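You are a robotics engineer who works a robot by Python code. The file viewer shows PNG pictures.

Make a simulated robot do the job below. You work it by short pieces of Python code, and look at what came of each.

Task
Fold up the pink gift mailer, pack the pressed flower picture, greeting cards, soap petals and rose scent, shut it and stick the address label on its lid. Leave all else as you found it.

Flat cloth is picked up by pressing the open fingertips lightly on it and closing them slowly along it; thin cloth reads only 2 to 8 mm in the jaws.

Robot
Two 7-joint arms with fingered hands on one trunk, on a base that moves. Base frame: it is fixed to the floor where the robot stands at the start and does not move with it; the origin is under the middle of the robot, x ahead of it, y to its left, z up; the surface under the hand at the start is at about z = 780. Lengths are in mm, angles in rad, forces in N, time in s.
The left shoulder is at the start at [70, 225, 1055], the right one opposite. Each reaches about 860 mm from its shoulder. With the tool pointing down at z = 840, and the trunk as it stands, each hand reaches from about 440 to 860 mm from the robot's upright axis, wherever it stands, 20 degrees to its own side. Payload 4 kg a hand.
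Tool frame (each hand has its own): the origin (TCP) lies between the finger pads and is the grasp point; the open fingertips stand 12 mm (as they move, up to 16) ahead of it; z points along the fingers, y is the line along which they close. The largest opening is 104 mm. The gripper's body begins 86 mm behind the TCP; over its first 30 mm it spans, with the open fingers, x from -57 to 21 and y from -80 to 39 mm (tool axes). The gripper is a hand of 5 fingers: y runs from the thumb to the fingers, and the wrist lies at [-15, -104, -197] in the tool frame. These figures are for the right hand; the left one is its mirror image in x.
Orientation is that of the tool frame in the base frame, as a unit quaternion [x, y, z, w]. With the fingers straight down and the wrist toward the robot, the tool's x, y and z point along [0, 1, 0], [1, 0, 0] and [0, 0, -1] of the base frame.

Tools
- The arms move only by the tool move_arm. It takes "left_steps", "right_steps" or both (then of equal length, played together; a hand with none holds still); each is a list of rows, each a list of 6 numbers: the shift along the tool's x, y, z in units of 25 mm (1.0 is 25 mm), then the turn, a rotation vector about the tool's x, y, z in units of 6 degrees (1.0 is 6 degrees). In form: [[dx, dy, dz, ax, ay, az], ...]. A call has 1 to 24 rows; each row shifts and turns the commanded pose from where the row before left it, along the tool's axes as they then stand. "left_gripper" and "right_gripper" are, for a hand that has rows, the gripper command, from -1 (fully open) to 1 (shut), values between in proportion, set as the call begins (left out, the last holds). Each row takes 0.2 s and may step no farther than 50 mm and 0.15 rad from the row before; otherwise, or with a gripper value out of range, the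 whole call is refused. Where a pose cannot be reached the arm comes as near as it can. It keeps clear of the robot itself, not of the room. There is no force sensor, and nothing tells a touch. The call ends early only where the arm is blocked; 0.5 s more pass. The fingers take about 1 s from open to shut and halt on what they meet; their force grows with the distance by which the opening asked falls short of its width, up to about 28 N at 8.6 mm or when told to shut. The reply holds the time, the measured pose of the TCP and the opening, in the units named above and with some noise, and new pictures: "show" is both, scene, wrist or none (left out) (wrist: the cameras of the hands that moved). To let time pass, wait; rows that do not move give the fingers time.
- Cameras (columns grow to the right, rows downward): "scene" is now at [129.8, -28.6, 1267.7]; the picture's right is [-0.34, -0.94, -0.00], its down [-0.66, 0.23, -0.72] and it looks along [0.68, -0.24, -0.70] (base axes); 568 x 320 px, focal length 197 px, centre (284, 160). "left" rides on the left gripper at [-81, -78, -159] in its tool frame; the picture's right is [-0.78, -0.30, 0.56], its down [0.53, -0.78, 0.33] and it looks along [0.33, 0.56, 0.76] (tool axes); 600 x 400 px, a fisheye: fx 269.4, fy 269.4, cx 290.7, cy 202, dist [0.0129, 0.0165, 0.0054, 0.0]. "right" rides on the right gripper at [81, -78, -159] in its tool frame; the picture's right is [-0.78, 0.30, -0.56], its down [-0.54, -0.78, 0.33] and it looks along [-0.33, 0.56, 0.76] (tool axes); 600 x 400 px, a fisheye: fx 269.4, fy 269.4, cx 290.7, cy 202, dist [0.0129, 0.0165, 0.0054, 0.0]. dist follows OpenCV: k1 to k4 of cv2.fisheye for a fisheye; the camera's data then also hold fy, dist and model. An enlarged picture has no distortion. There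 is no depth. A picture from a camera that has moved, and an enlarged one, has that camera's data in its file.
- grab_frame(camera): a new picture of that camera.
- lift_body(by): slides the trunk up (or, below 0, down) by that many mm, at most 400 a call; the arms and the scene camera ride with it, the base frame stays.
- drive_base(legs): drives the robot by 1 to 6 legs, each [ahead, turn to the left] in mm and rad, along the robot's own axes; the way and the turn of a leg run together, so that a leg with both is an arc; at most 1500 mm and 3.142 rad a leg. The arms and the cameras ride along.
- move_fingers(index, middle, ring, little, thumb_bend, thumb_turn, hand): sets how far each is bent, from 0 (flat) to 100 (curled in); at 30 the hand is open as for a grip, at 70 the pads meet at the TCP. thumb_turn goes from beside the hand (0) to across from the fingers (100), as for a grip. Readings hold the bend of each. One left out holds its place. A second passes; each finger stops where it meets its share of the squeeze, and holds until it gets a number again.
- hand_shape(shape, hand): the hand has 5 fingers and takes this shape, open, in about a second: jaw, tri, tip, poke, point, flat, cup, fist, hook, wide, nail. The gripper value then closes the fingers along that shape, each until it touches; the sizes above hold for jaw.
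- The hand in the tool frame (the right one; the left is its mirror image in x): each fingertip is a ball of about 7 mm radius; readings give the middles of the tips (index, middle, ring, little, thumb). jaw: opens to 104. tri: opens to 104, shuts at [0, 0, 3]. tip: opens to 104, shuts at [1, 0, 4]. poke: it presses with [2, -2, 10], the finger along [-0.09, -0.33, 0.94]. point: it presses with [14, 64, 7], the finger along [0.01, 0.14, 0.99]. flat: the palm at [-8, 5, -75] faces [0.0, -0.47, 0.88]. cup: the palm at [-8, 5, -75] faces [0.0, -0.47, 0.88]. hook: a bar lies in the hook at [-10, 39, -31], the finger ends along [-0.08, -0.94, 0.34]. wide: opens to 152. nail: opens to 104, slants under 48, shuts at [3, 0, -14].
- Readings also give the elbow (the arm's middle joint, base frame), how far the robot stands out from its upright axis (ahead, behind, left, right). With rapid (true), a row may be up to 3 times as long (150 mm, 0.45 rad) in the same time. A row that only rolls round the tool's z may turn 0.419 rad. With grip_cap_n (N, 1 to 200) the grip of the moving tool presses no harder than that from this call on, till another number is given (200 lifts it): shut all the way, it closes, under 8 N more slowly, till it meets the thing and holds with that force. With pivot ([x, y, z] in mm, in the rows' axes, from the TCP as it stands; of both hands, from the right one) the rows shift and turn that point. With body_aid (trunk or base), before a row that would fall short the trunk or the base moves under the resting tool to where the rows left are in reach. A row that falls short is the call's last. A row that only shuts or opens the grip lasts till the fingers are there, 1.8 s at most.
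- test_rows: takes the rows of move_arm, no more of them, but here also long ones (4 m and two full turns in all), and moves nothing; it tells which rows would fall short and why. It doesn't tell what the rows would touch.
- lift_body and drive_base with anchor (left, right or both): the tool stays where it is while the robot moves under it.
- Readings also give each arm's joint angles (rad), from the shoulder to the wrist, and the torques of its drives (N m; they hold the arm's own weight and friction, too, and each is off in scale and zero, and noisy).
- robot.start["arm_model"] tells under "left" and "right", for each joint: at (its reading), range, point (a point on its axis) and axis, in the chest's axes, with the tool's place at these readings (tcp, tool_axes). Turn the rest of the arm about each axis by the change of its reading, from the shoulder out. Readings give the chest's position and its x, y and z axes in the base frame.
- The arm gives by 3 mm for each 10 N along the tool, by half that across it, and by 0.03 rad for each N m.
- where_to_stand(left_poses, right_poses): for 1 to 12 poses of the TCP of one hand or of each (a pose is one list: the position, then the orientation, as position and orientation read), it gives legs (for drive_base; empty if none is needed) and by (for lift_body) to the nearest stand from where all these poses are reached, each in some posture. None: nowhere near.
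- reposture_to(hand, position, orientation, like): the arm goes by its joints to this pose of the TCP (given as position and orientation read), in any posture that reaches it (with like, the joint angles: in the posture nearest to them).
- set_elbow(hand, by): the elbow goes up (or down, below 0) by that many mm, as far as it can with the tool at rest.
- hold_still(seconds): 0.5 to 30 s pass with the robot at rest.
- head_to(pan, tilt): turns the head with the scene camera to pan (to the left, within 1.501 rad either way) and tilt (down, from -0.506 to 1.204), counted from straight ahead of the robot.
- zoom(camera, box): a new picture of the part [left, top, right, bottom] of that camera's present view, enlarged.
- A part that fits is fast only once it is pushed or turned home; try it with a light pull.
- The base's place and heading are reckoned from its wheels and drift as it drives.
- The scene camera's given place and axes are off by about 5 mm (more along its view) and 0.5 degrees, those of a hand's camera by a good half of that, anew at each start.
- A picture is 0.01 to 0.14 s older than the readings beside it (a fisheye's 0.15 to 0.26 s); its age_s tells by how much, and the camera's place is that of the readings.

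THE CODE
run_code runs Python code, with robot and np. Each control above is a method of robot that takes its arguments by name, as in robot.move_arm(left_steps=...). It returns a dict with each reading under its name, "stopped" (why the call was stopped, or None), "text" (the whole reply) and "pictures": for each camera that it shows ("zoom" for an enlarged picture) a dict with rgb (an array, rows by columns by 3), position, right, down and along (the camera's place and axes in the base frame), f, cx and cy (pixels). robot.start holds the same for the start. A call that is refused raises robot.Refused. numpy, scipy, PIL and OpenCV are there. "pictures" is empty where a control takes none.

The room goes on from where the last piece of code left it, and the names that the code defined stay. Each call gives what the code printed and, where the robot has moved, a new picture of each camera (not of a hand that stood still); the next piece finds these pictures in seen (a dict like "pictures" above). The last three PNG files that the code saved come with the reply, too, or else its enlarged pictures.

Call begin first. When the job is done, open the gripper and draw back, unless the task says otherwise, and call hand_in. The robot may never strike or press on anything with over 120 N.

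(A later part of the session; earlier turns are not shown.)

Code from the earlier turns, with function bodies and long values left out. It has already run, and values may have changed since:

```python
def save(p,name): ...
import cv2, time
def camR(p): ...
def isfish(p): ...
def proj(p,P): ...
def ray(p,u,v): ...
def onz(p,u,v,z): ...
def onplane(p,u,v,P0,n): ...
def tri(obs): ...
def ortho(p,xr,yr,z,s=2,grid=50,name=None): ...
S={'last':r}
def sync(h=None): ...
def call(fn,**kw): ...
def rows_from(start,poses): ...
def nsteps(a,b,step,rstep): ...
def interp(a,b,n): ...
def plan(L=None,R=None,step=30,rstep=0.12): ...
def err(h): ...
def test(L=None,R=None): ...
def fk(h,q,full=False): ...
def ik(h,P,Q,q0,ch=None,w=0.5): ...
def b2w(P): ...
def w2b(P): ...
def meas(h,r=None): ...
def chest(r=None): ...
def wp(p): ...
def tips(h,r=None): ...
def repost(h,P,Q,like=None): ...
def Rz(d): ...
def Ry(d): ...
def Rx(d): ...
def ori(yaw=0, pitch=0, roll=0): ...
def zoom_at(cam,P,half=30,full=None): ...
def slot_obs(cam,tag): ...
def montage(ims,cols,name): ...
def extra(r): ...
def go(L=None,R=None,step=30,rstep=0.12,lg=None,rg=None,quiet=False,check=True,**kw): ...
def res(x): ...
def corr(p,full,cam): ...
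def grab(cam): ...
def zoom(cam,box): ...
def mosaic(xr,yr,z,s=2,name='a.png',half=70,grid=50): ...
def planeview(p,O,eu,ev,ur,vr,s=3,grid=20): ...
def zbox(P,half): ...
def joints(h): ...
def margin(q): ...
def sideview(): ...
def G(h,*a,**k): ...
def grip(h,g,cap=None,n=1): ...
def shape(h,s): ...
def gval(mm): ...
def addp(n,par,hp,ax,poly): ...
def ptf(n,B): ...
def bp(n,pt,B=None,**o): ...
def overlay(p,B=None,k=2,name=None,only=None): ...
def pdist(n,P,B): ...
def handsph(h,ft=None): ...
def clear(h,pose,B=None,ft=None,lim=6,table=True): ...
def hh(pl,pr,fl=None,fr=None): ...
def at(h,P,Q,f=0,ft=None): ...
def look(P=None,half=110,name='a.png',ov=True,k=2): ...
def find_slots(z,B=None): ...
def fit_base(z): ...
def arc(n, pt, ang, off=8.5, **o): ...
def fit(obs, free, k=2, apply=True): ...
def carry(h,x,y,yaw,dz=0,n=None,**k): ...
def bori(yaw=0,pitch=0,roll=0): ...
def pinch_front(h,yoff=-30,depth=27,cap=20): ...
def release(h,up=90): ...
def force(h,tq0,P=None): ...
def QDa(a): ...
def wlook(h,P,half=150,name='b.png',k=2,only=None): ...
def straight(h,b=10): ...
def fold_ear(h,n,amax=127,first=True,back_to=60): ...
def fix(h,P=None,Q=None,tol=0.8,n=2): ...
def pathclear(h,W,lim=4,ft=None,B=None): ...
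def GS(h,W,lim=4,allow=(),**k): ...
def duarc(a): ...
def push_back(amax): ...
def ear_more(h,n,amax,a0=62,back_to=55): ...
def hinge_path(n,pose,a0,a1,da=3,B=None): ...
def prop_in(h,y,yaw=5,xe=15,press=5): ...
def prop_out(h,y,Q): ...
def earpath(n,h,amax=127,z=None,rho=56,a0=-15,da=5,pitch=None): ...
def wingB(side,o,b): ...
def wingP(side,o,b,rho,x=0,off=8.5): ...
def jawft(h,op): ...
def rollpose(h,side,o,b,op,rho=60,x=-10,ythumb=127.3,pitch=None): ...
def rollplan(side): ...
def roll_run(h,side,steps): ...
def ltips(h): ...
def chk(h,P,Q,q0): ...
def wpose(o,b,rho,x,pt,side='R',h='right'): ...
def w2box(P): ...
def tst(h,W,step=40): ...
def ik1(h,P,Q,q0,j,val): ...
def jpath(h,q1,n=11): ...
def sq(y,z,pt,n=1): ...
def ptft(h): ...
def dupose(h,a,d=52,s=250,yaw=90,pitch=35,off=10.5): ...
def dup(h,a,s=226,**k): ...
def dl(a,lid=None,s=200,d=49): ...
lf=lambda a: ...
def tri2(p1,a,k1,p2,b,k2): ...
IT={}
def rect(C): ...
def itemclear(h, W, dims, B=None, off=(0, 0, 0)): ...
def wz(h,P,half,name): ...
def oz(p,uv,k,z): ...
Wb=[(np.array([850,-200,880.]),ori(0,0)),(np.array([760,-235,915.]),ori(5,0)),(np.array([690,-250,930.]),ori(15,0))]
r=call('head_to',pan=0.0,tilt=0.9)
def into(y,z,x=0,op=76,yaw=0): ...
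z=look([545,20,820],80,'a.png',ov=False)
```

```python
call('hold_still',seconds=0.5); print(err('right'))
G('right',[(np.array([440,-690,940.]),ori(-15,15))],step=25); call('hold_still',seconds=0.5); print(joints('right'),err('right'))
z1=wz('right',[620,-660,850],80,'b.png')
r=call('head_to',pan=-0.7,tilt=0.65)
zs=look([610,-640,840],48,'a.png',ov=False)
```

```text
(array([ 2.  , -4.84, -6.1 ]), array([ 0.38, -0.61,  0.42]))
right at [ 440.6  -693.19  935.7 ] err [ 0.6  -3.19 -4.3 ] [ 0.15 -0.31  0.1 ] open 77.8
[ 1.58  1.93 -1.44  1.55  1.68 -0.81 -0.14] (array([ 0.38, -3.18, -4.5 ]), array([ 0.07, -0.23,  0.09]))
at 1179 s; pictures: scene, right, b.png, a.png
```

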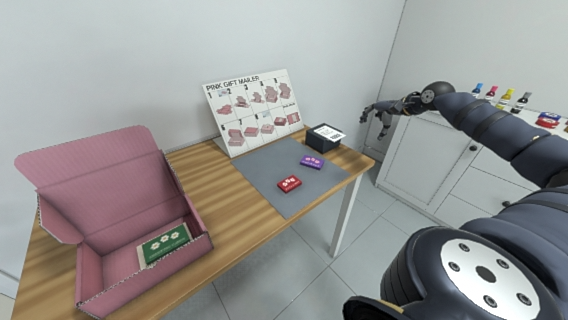

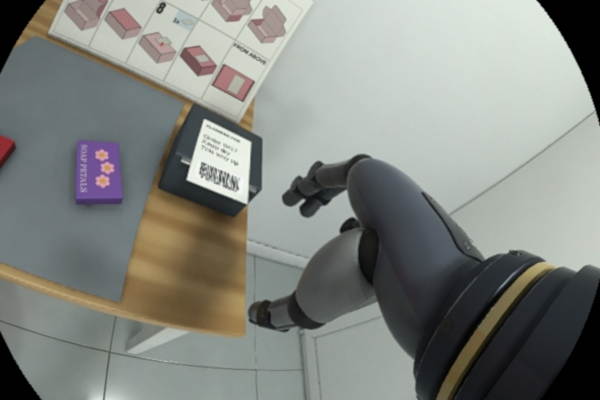

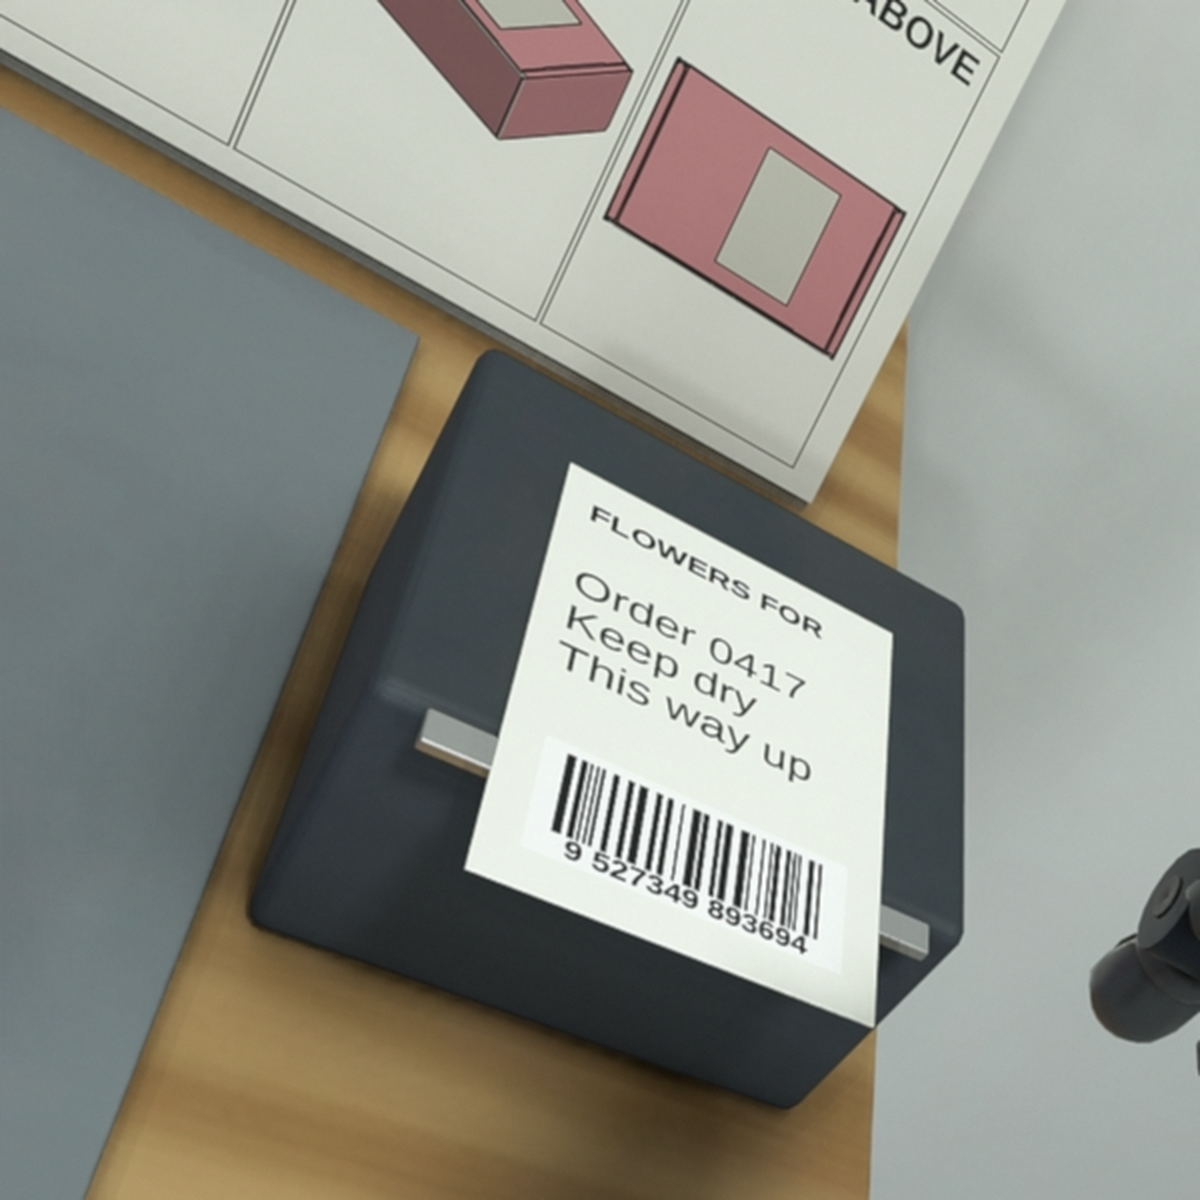

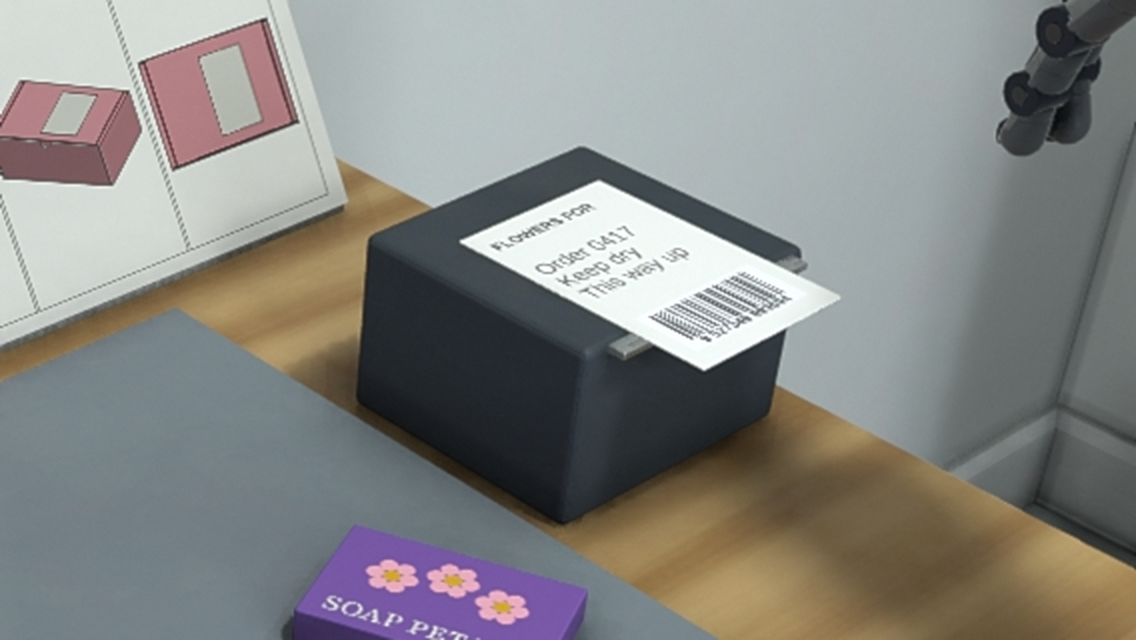

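```python
sync()
k1=1200/z1['rgb'].shape[1]
L=[]
for a,b in (((460,241),(570,462)),((599,180),(893,633)),((841,297),(875,1028)),((705,371),(464,870))):
    X,e=tri2(zs,a,2,z1,b,k1); L.append(X); print('label',X.round(1),e)
print(rect(L))
for a,b in (((370,240),(490,350)),((582,147),(964,607)),((583,351),(380,690)),((565,522),(250,920)),((770,412),(795,1108)),((612,344),(417,738)),((806,263),(928,940))):
    X,e=tri2(zs,a,2,z1,b,k1); print('printer',X.round(1),e)
H=cv2.getPerspectiveTransform(np.float32([[680,58],[906,212],[833,358],[604,218]]),np.float32([[78,119.5],[78,-119.5],[-78,-119.5],[-78,119.5]]))
print(cv2.perspectiveTransform(np.float32([[[771,147],[841,195],[787,305],[715,261]]]),H).round(1))
```

```text
label [ 654.7 -627.3  857.7] [0.3, 0.3]
label [ 655.1 -703.   857.8] [0.2, 0.2]
label [ 542.4 -703.7  856.9] [0.5, 0.5]
label [ 540.6 -627.6  857.4] [0.1, 0.1]
{'c': array([ 598.2, -665.4,  857.5]), 'l1': 75.9, 'a1': -89.2, 'l2': 113.5, 'a2': -179.8}
printer [ 681.  -607.2  854.3] [0.1, 0.1]
printer [ 681.8 -723.2  855.4] [0.3, 0.3]
printer [ 576.3 -608.3  854.2] [1.4, 1.4]
printer [ 573.5 -607.1  785.7] [0.2, 0.2]
printer [ 575.2 -724.3  784.5] [0.3, 0.3]
printer [ 569.4 -615.8  856. ] [2.8, 2.8]
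printer [ 566.1 -713.2  858.2] [0.9, 0.9]
[[[ 57.7  17.5]
  [ 56.9 -57.8]
  [-57.8 -58.1]
  [-58.3  18. ]]]
at 1179 s; pictures: none, as the robot has not moved
```

```python
c=IT['soap']['c'][:2].copy(); Qg=ori(24.6,0)
G('right',[(np.array([470,-580,940.]),ori(5,5)),(np.array([c[0]-10,c[1],900.]),Qg)],g=-1,step=25); sync('right')
G('right',[(np.array([c[0],c[1],830.]),Qg)],step=15); fix('right'); print(joints('right'))
z2=wz('right',[c[0],c[1],800],100,'a.png')
```

```text
right at [ 552.29 -527.35  899.9 ] err [ 3.79  1.05 -0.1 ] [ 0.4   0.09 -0.05] open 99.0
right at [ 558.56 -526.19  829.8 ] err [ 0.06  2.21 -0.2 ] [ 0.07 -0.15  0.11] open 99.0
[ 1.34  1.47 -1.4   1.39  1.91 -0.95 -0.61]
at 1184 s; pictures: scene, right, a.png
```

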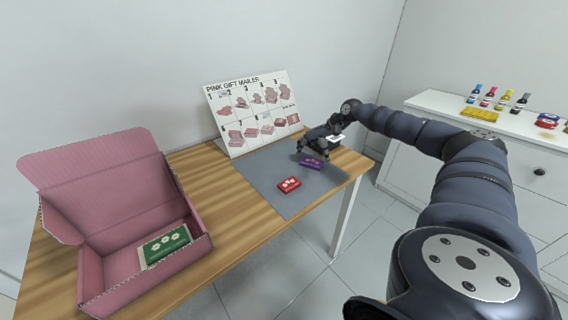

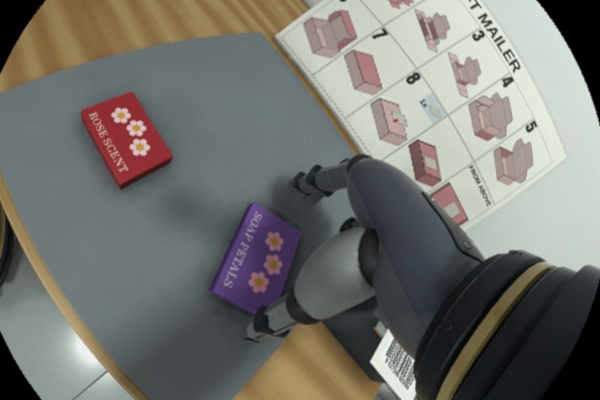

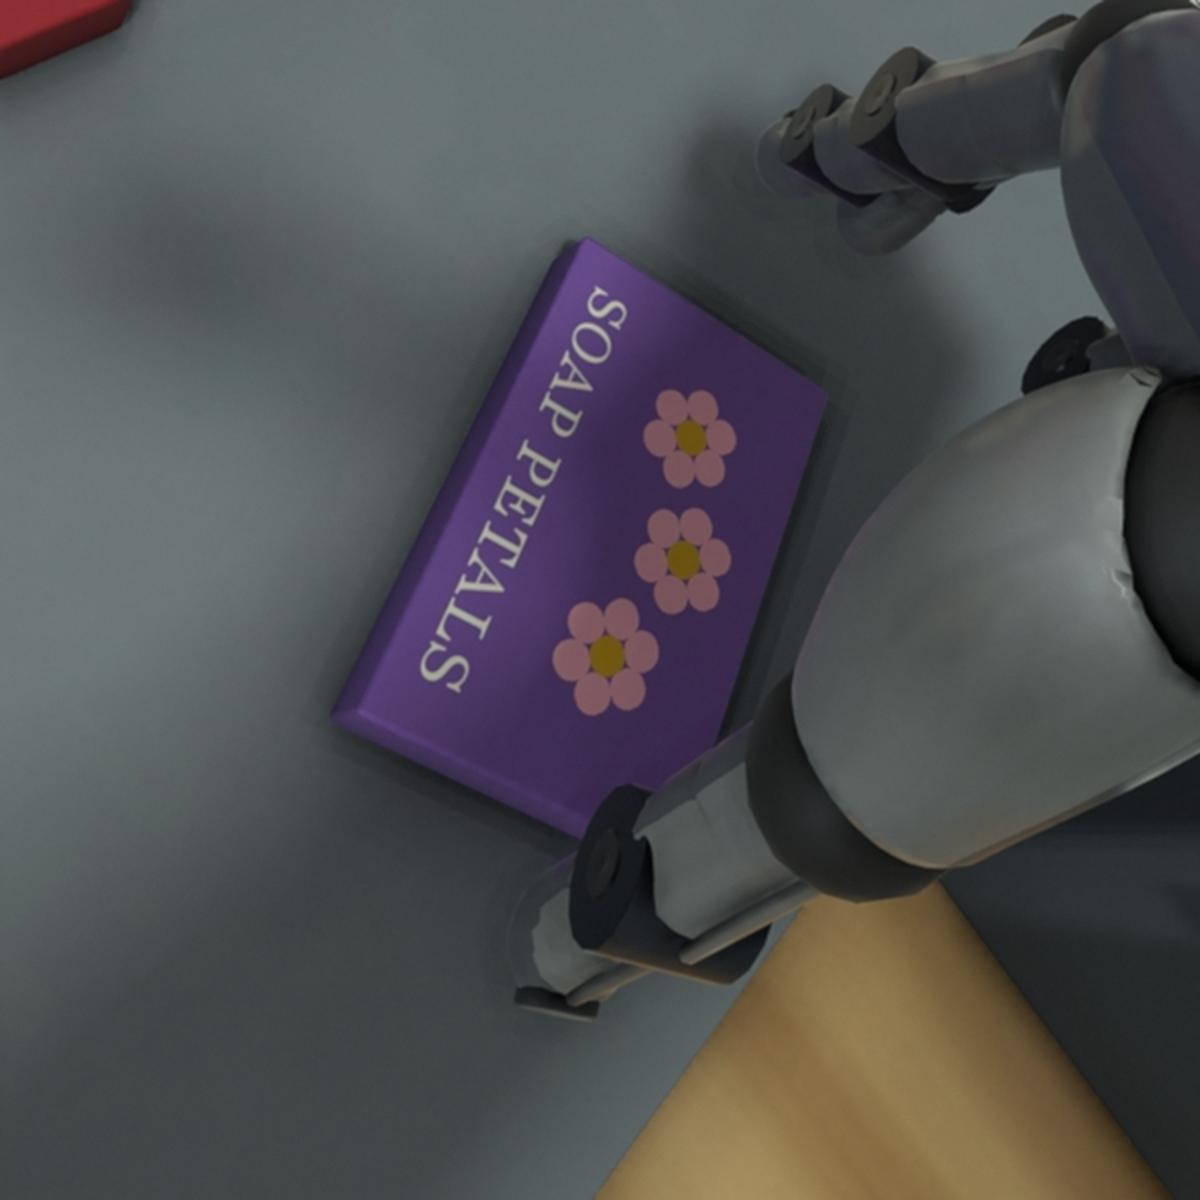

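```python
k2=1200/z2['rgb'].shape[1]
A=oz(z2,(587,237),k2,797); B_=oz(z2,(829,397),k2,797); C_=oz(z2,(353,708),k2,797); cc=(B_+C_)[:2]/2
print(cc,np.linalg.norm(A-B_),np.linalg.norm(A-C_),np.degrees(np.arctan2(*(A-C_)[1::-1])))
if np.linalg.norm(cc-c)<6: c=cc
G('right',[(np.array([c[0],c[1],804.]),Qg)],step=8); fix('right')
G('right',[(np.array([c[0],c[1],796.]),Qg)],step=4); fix('right')
grip('right',1,cap=10,n=5); print(tips('right').round(1))
G('right',[(np.array([c[0],c[1],835.]),Qg)],step=6)
z2=wz('right',[c[0],c[1],830],100,'a.png')
```

```text
[ 558.46 -527.55] 54.831120014967986 84.04346653805621 23.94809647995728
right at [ 555.82 -527.41  803.9 ] err [-2.63  0.14 -0.1 ] [ 0.03 -0.25 -0.05] open 99.0
right at [ 559.95 -528.31  796.3 ] err [ 1.49 -0.76  0.3 ] [-0.3  -0.13 -0.05] open 99.0
right opening 80.4 {}
[[ 600.  -498.8  792.2]
 [ 607.3 -514.9  792.3]
 [ 563.8 -552.6  857.9]
 [ 567.4 -564.   864.1]
 [ 518.9 -545.3  793.5]]
right at [ 558.25 -527.2   835.5 ] err [-0.21  0.35  0.5 ] [-0.23 -0.28 -0.05] open 80.4
at 1192 s; pictures: scene, right, a.png
```

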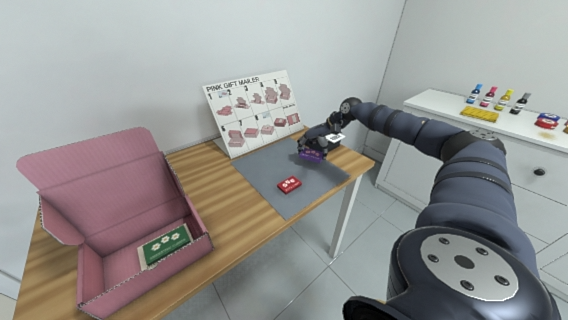

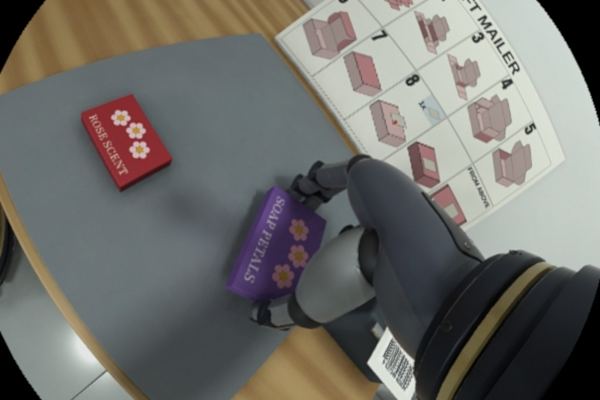

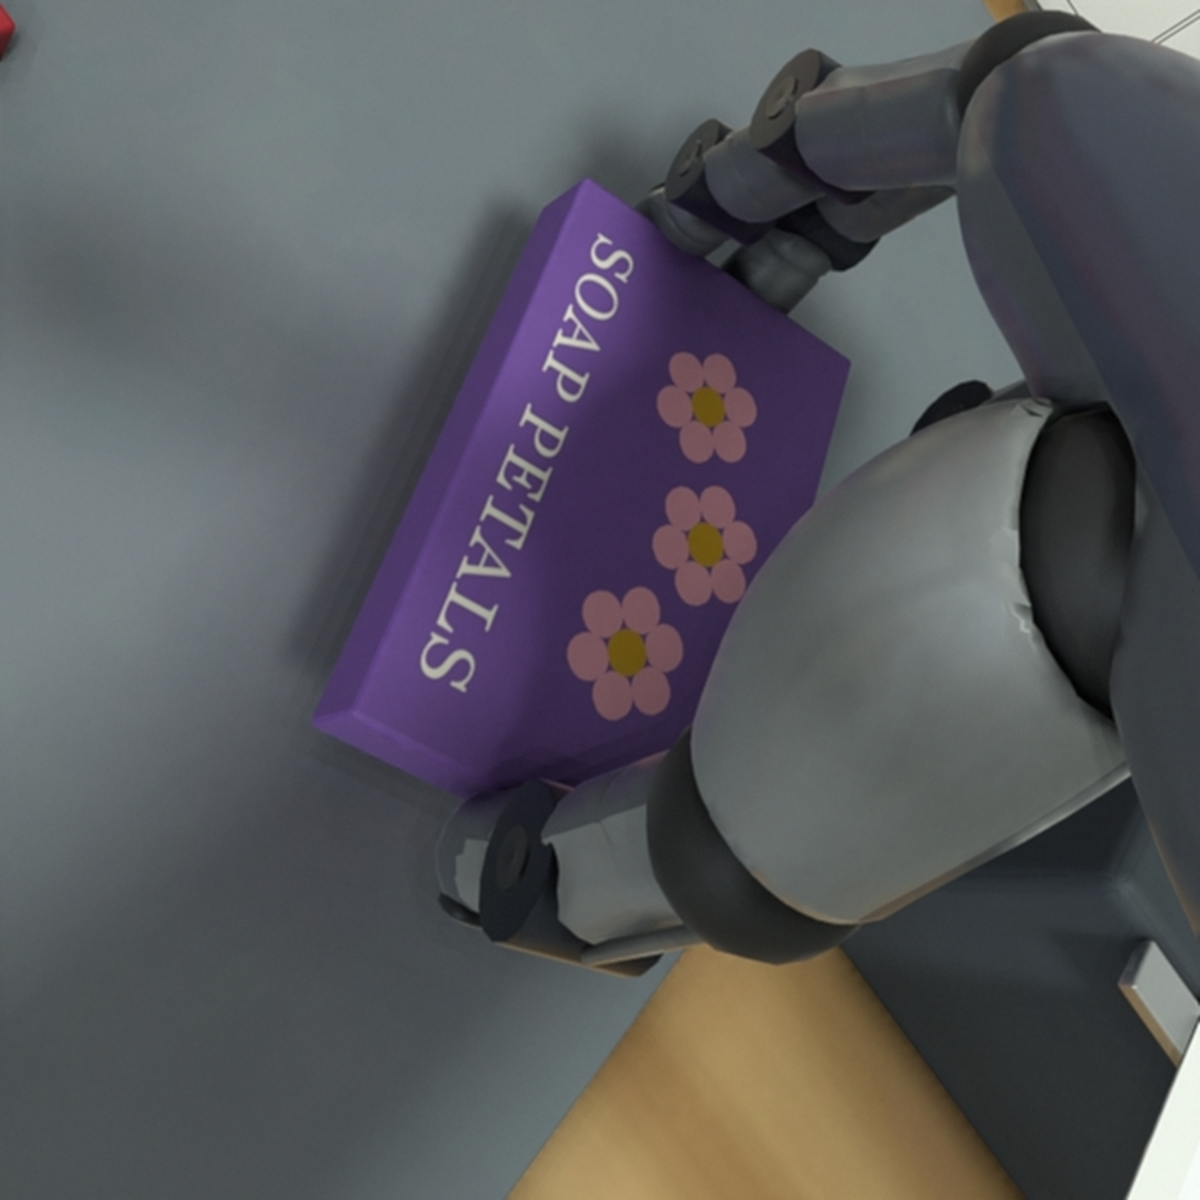

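```python
print('picture left edge',w2box(oz(z,(454,286),2,795)),w2box(oz(z,(442,405),2,795)))
r=call('head_to',pan=0.0,tilt=0.9)
G('right',[(np.array([540,-480,900.]),Qg),(np.array([490,-330,920.]),ori(20))],step=18,rstep=0.08); print(joints('right'))
tst('right',[(np.array([470,-200,915.]),ori(20)),(np.array([465,-80,910.]),ori(8)),(bp('base',(-78,10,125)),bori(0)),(bp('base',(0,66,105)),bori(0)),(bp('base',(0,66,13)),bori(0))])
print(clear('right',(bp('base',(0,66,14)),bori(0)),lim=15))
print(itemclear('right',[(np.array([470,-200,915.]),ori(20)),(np.array([465,-80,910.]),ori(8)),(bp('base',(-78,10,125)),bori(0)),(bp('base',(0,66,105)),bori(0)),(bp('base',(0,66,14)),bori(0))],(27.5,42,7),off=(0,0,6)))
```

```text
picture left edge [41.47 37.11 12.  ] [-27.57  35.89  12.  ]
right at [ 489.37 -330.5   921.3 ] err [-0.63 -0.5   1.3 ] [-0.35 -0.23  0.25] open 79.1
[ 1.41  1.52 -1.19  2.15  1.47 -1.14  0.34]
18 every row is in reach
right fingertips at the last pose, as now bent (base frame): [[790.0, 282.0, 790.0], [782.0, 266.0, 790.0], [727.0, 273.0, 860.0], [721.0, 263.0, 865.0], [699.0, 312.0, 790.0]]
{'base:th': 2.9, 'base:f0': 2.3, 'base:f1': 2.3, 'back:f1': 13.4, 'table:f0': 3.8}
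{'base': 1.0, 'duL': 14.1, 'stL': 18.5, 'inL': 17.0}
at 1196 s; pictures: scene, right
```

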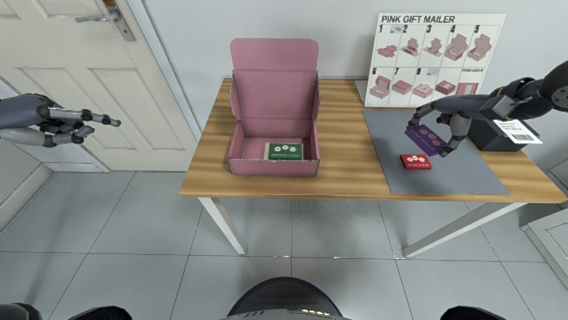

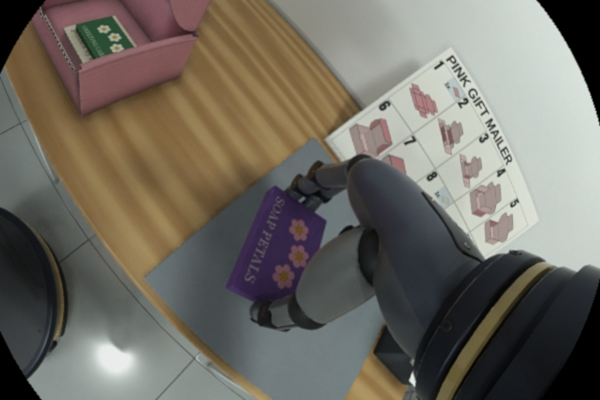

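```python
Wp=[(np.array([470,-200,915.]),ori(20)),(np.array([465,-80,910.]),ori(8)),(bp('base',(-78,10,125)),bori(0)),(bp('base',(-30,55,115)),bori(0)),(bp('base',(0,69,100)),bori(0))]
GS('right',Wp,step=18,rstep=0.08); sync('right'); G('right',[Wp[-1]]); print(joints('right'))
GS('right',[(bp('base',(0,69,30)),bori(0))],step=12); fix('right')
zr=wz('right',bp('base',(0,60,15)),130,'b.png')
z=look([545,70,820],70,'a.png',ov=False)
```

```text
right at [544.86 106.17 881.5 ] err [-1.79 -0.13 -1.5 ] [-0.45  0.16  0.27] open 78.1
right at [545.73 105.68 883.9 ] err [-0.91 -0.61  0.9 ] [ 0.22 -0.28  0.27] open 78.1
[ 1.66  0.07 -1.58  1.65  1.01 -1.58  1.61]
right at [547.62 104.88 813.1 ] err [ 0.98 -1.41  0.1 ] [ 0.22 -0.28  0.27] open 78.1
at 1207 s; pictures: scene, right, b.png, a.png
```

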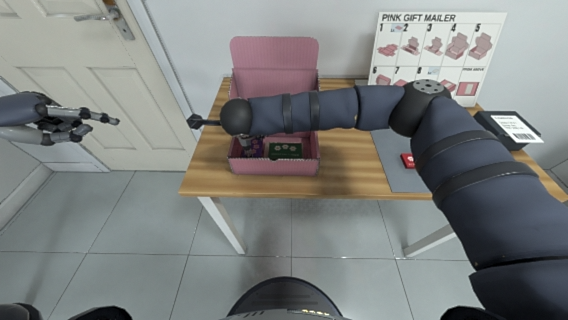

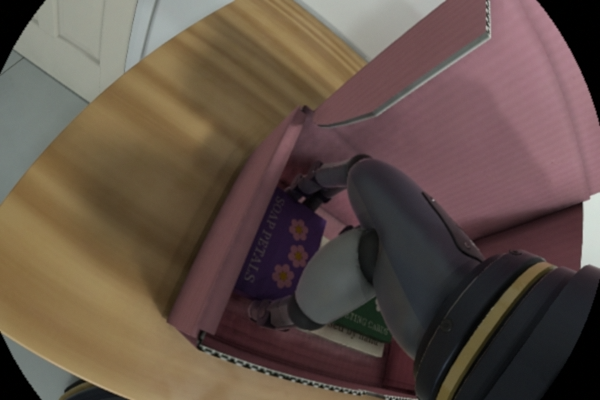

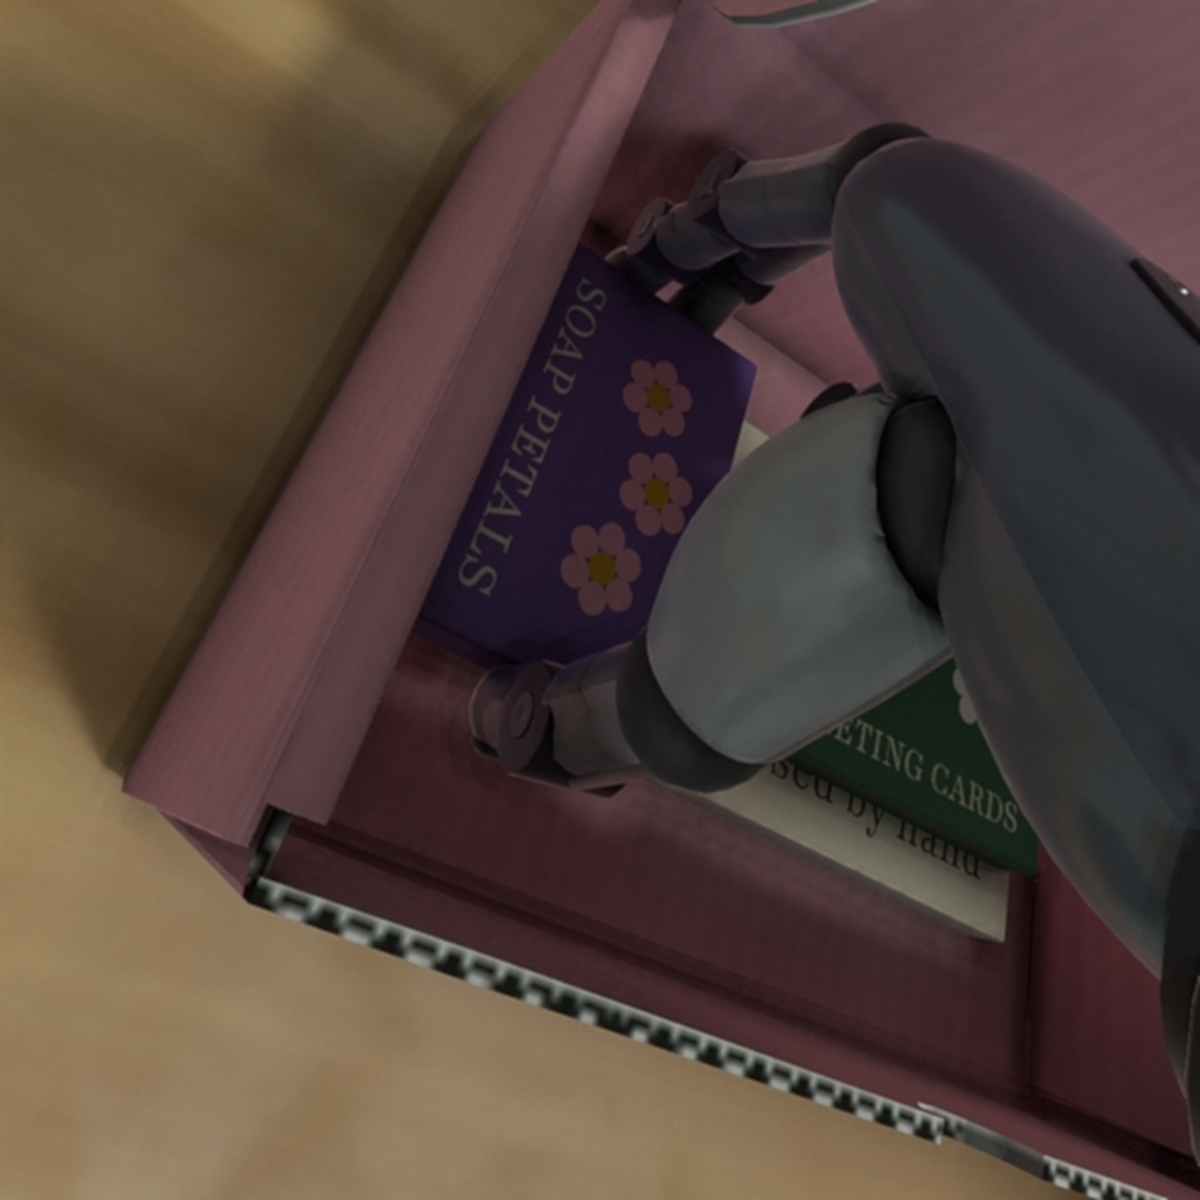

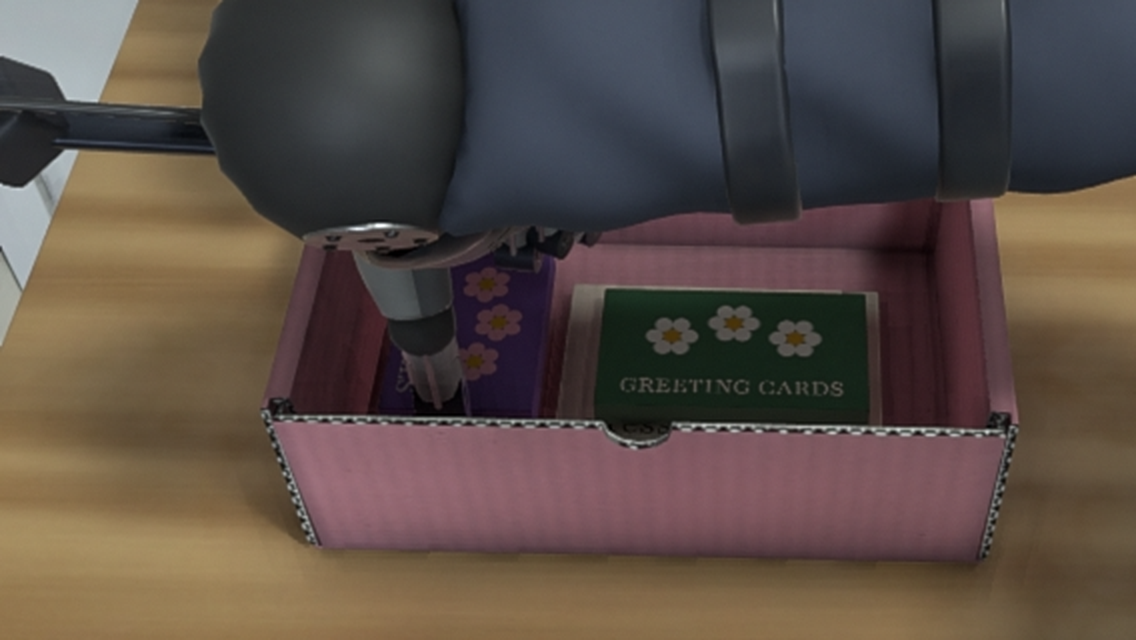

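```python
G('right',[(bp('base',(0,68.5,13.5)),bori(0))],step=4)
grip('right',gval(92),n=2); grip('right',gval(99),n=2)
G('right',[(bp('base',(0,68,42)),bori(0))],step=8)
grip('right',gval(72),n=2)
GS('right',[(bp('base',(-2,68,110)),bori(0)),Wp[3],Wp[2],Wp[1],Wp[0]],step=25); sync('right')
z=look([545,20,820],80,'b.png',ov=False)
c=IT['rose']['c'][:2].copy(); Qg=ori(0.2,0)
G('right',[(np.array([500,-330,900.]),ori(8)),(np.array([c[0],c[1],830.]),Qg)],step=25); sync('right'); G('right',[(np.array([c[0],c[1],825.]),Qg)]); fix('right'); print(joints('right'))
z2=wz('right',[c[0],c[1],800],100,'a.png')
```

```text
right at [547.73 107.34 795.6 ] err [ 1.09  1.55 -0.9 ] [-0.45  0.16  0.27] open 78.1
right opening 93.5 {}
right opening 97.6 {}
right at [546.11 107.28 823.6 ] err [-0.52  1.98 -1.4 ] [-0.25  0.03  0.27] open 97.6
right opening 71.3 {}
right at [ 469.7  -197.67  916.6 ] err [-0.3   2.33  1.6 ] [ 0.02 -0.26  0.09] open 71.3
right at [ 525.74 -382.04  831.1 ] err [ 3.24 -0.54  1.1 ] [-0.16  0.38  0.03] open 71.3
right at [ 519.92 -382.24  826.1 ] err [-2.58 -0.74  1.1 ] [-0.28 -0.23  0.03] open 71.3
[ 1.39  1.5  -1.49  2.07  1.09 -0.97  0.74]
at 1222 s; pictures: scene, right, b.png, a.png
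```

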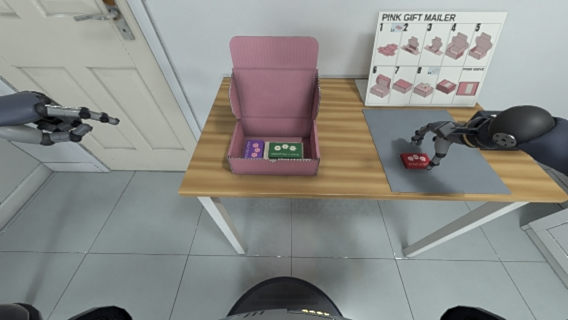

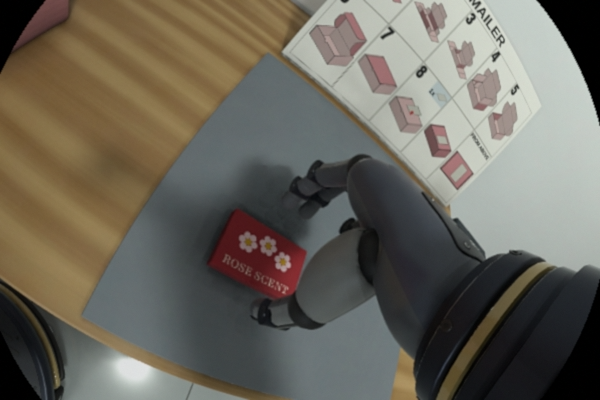

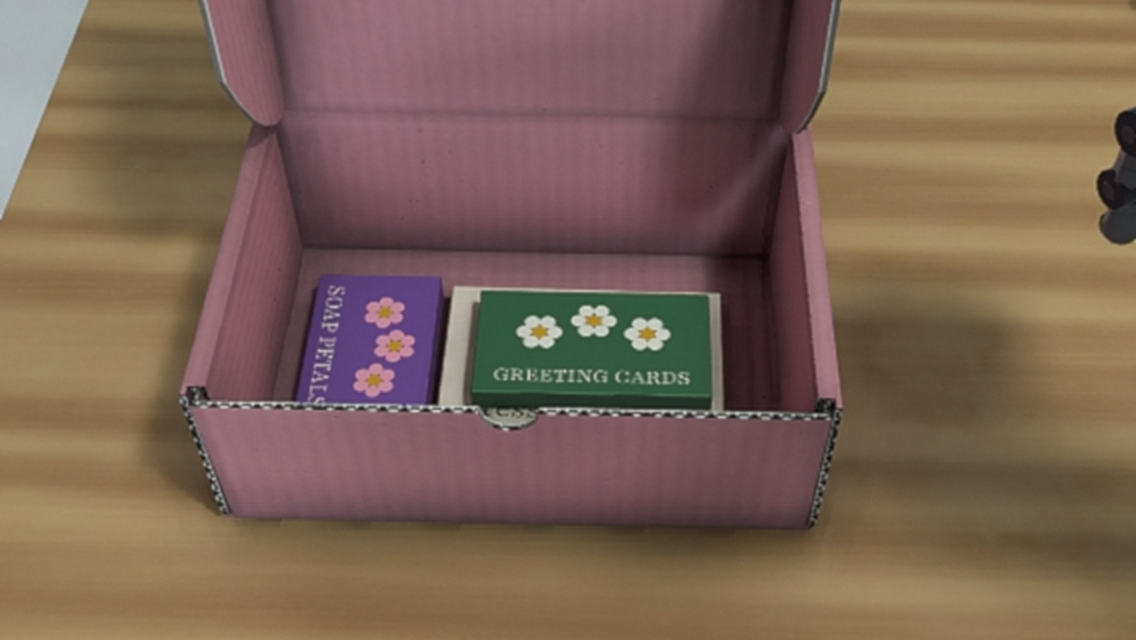

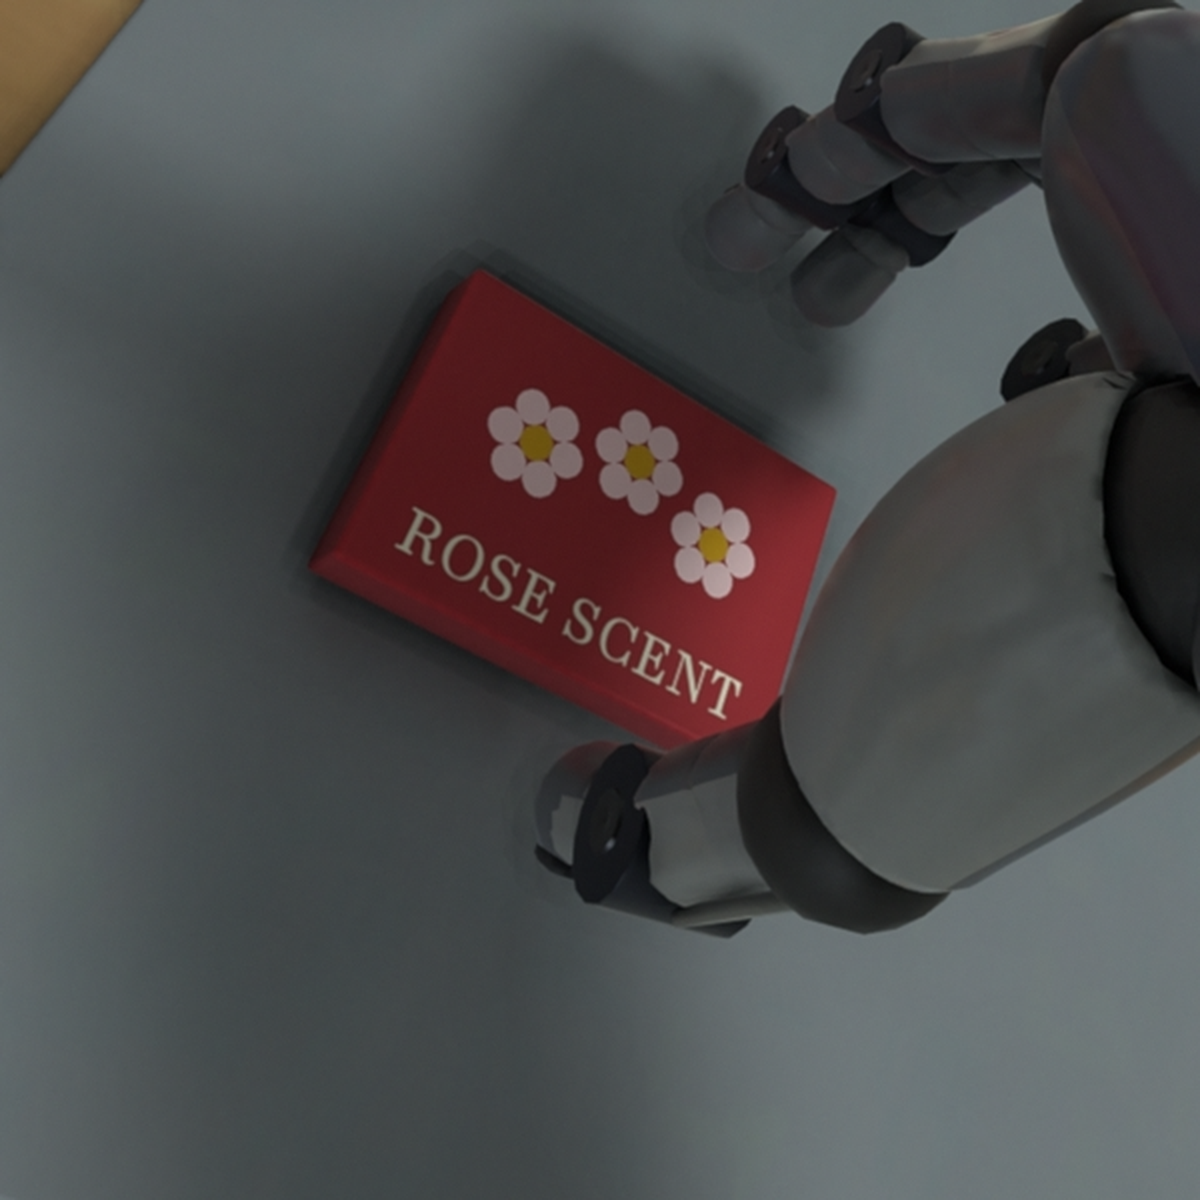

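```python
k2=1200/z2['rgb'].shape[1]
B_=oz(z2,(837,490),k2,795); C_=oz(z2,(338,549),k2,795); cc=(B_+C_)[:2]/2; print(cc)
if np.linalg.norm(cc-c)<6: c=cc
print('cards',w2box(oz(z,(481,291),2,807)),w2box(oz(z,(710,396),2,807)))
G('right',[(np.array([c[0],c[1],803.]),Qg)],step=8); fix('right')
G('right',[(np.array([c[0],c[1],796.]),Qg)],step=4); fix('right')
grip('right',1,cap=9,n=5); print(tips('right').round(1))
G('right',[(np.array([c[0],c[1],835.]),Qg)],step=6)
print(S['last']['right_opening'])
z2=wz('right',[c[0],c[1],830],100,'a.png')
```

```text
[ 525.24 -380.23]
cards [27.65 22.68 24.  ] [-28.46 -76.36  24.  ]
right at [ 525.73 -381.28  798.  ] err [ 0.49 -1.06 -5.  ] [ 0.13 -0.22 -0.12] open 71.3
right at [ 524.75 -382.27  795.7 ] err [-0.49 -2.04 -0.3 ] [-0.45  0.15  0.35] open 71.3
right opening 44.5 {}
[[ 552.3 -370.2  791.8]
 [ 552.9 -387.2  791.9]
 [ 518.8 -404.1  857.6]
 [ 518.1 -414.6  862.9]
 [ 493.1 -379.7  793.3]]
right at [ 526.04 -382.46  834.7 ] err [ 0.8  -2.23 -0.3 ] [-0.03 -0.25 -0.22] open 44.5
44.5
at 1230 s; pictures: scene, right, a.png
```

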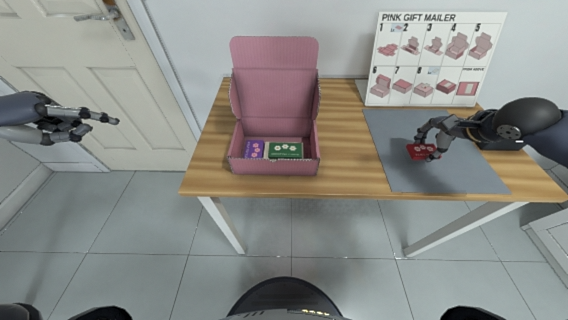

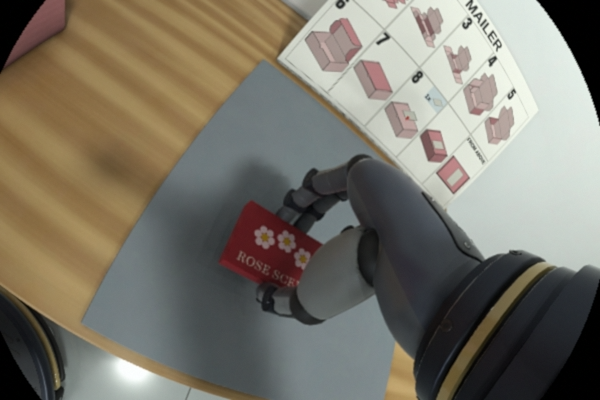

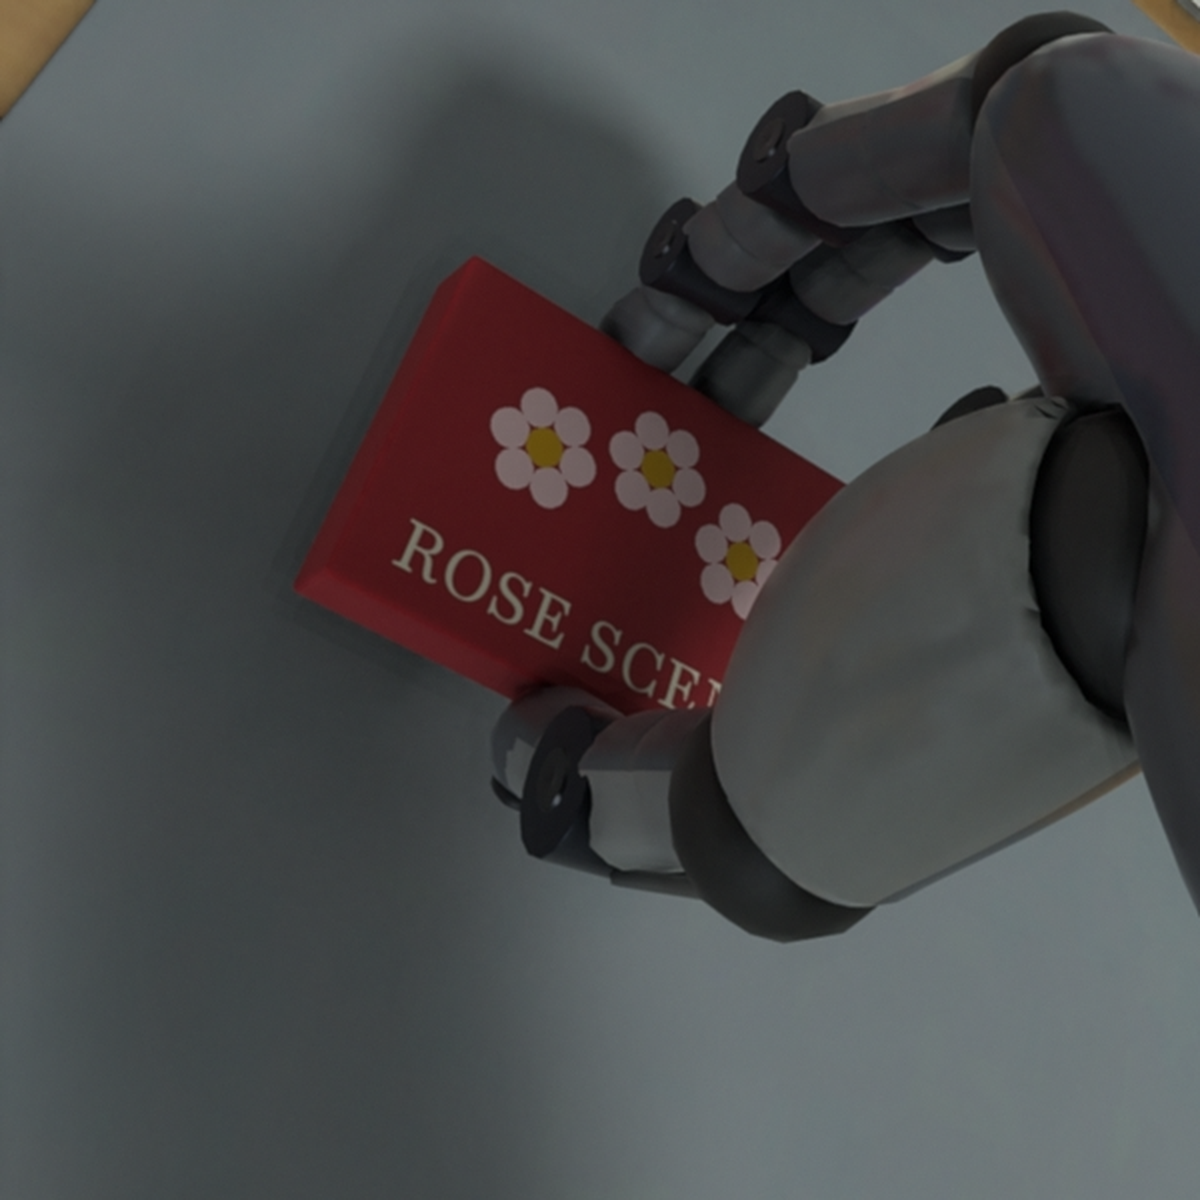

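```python
G('right',[(np.array([510,-360,900.]),ori(8)),(np.array([490,-300,920.]),ori(18))],step=18,rstep=0.08); sync('right')
into(-27,37.5,x=1,op=70)
z=look([545,20,820],80,'a.png',ov=False)
zr=wz('right',bp('base',(0,0,20)),90,'c.png')
```

```text
right at [ 491.42 -300.01  919.1 ] err [ 1.42 -0.01 -0.9 ] [ 0.1  -0.05 -0.02] open 44.1
right at [546.65   7.97 889.9 ] err [ 0.18 -2.32  1.9 ] [ 0.03 -0.16  0.01] open 44.5
[ 1.65  0.35 -1.54  1.88  1.02 -1.59  1.55]
right at [545.32  10.22 832.6 ] err [-1.15 -0.07 -1.9 ] [-0.07  0.32  0.01] open 44.5
right at [545.07   9.78 818.4 ] err [-1.4  -0.51 -2.1 ] [-0.07  0.32  0.11] open 44.5
right opening 55.2 {}
right opening 71.5 {}
right at [546.33   9.91 845.5 ] err [-0.14 -0.38  0.  ] [-0.07  0.32  0.11] open 71.7
right at [ 470.29 -200.7   914.5 ] err [ 0.29 -0.7  -0.5 ] [ 0.35  0.23 -0.07] open 71.7
[ 1.62  1.22 -1.41  2.35  1.26 -1.26  0.86]
at 1250 s; pictures: scene, right, b.png, a.png, c.png
```

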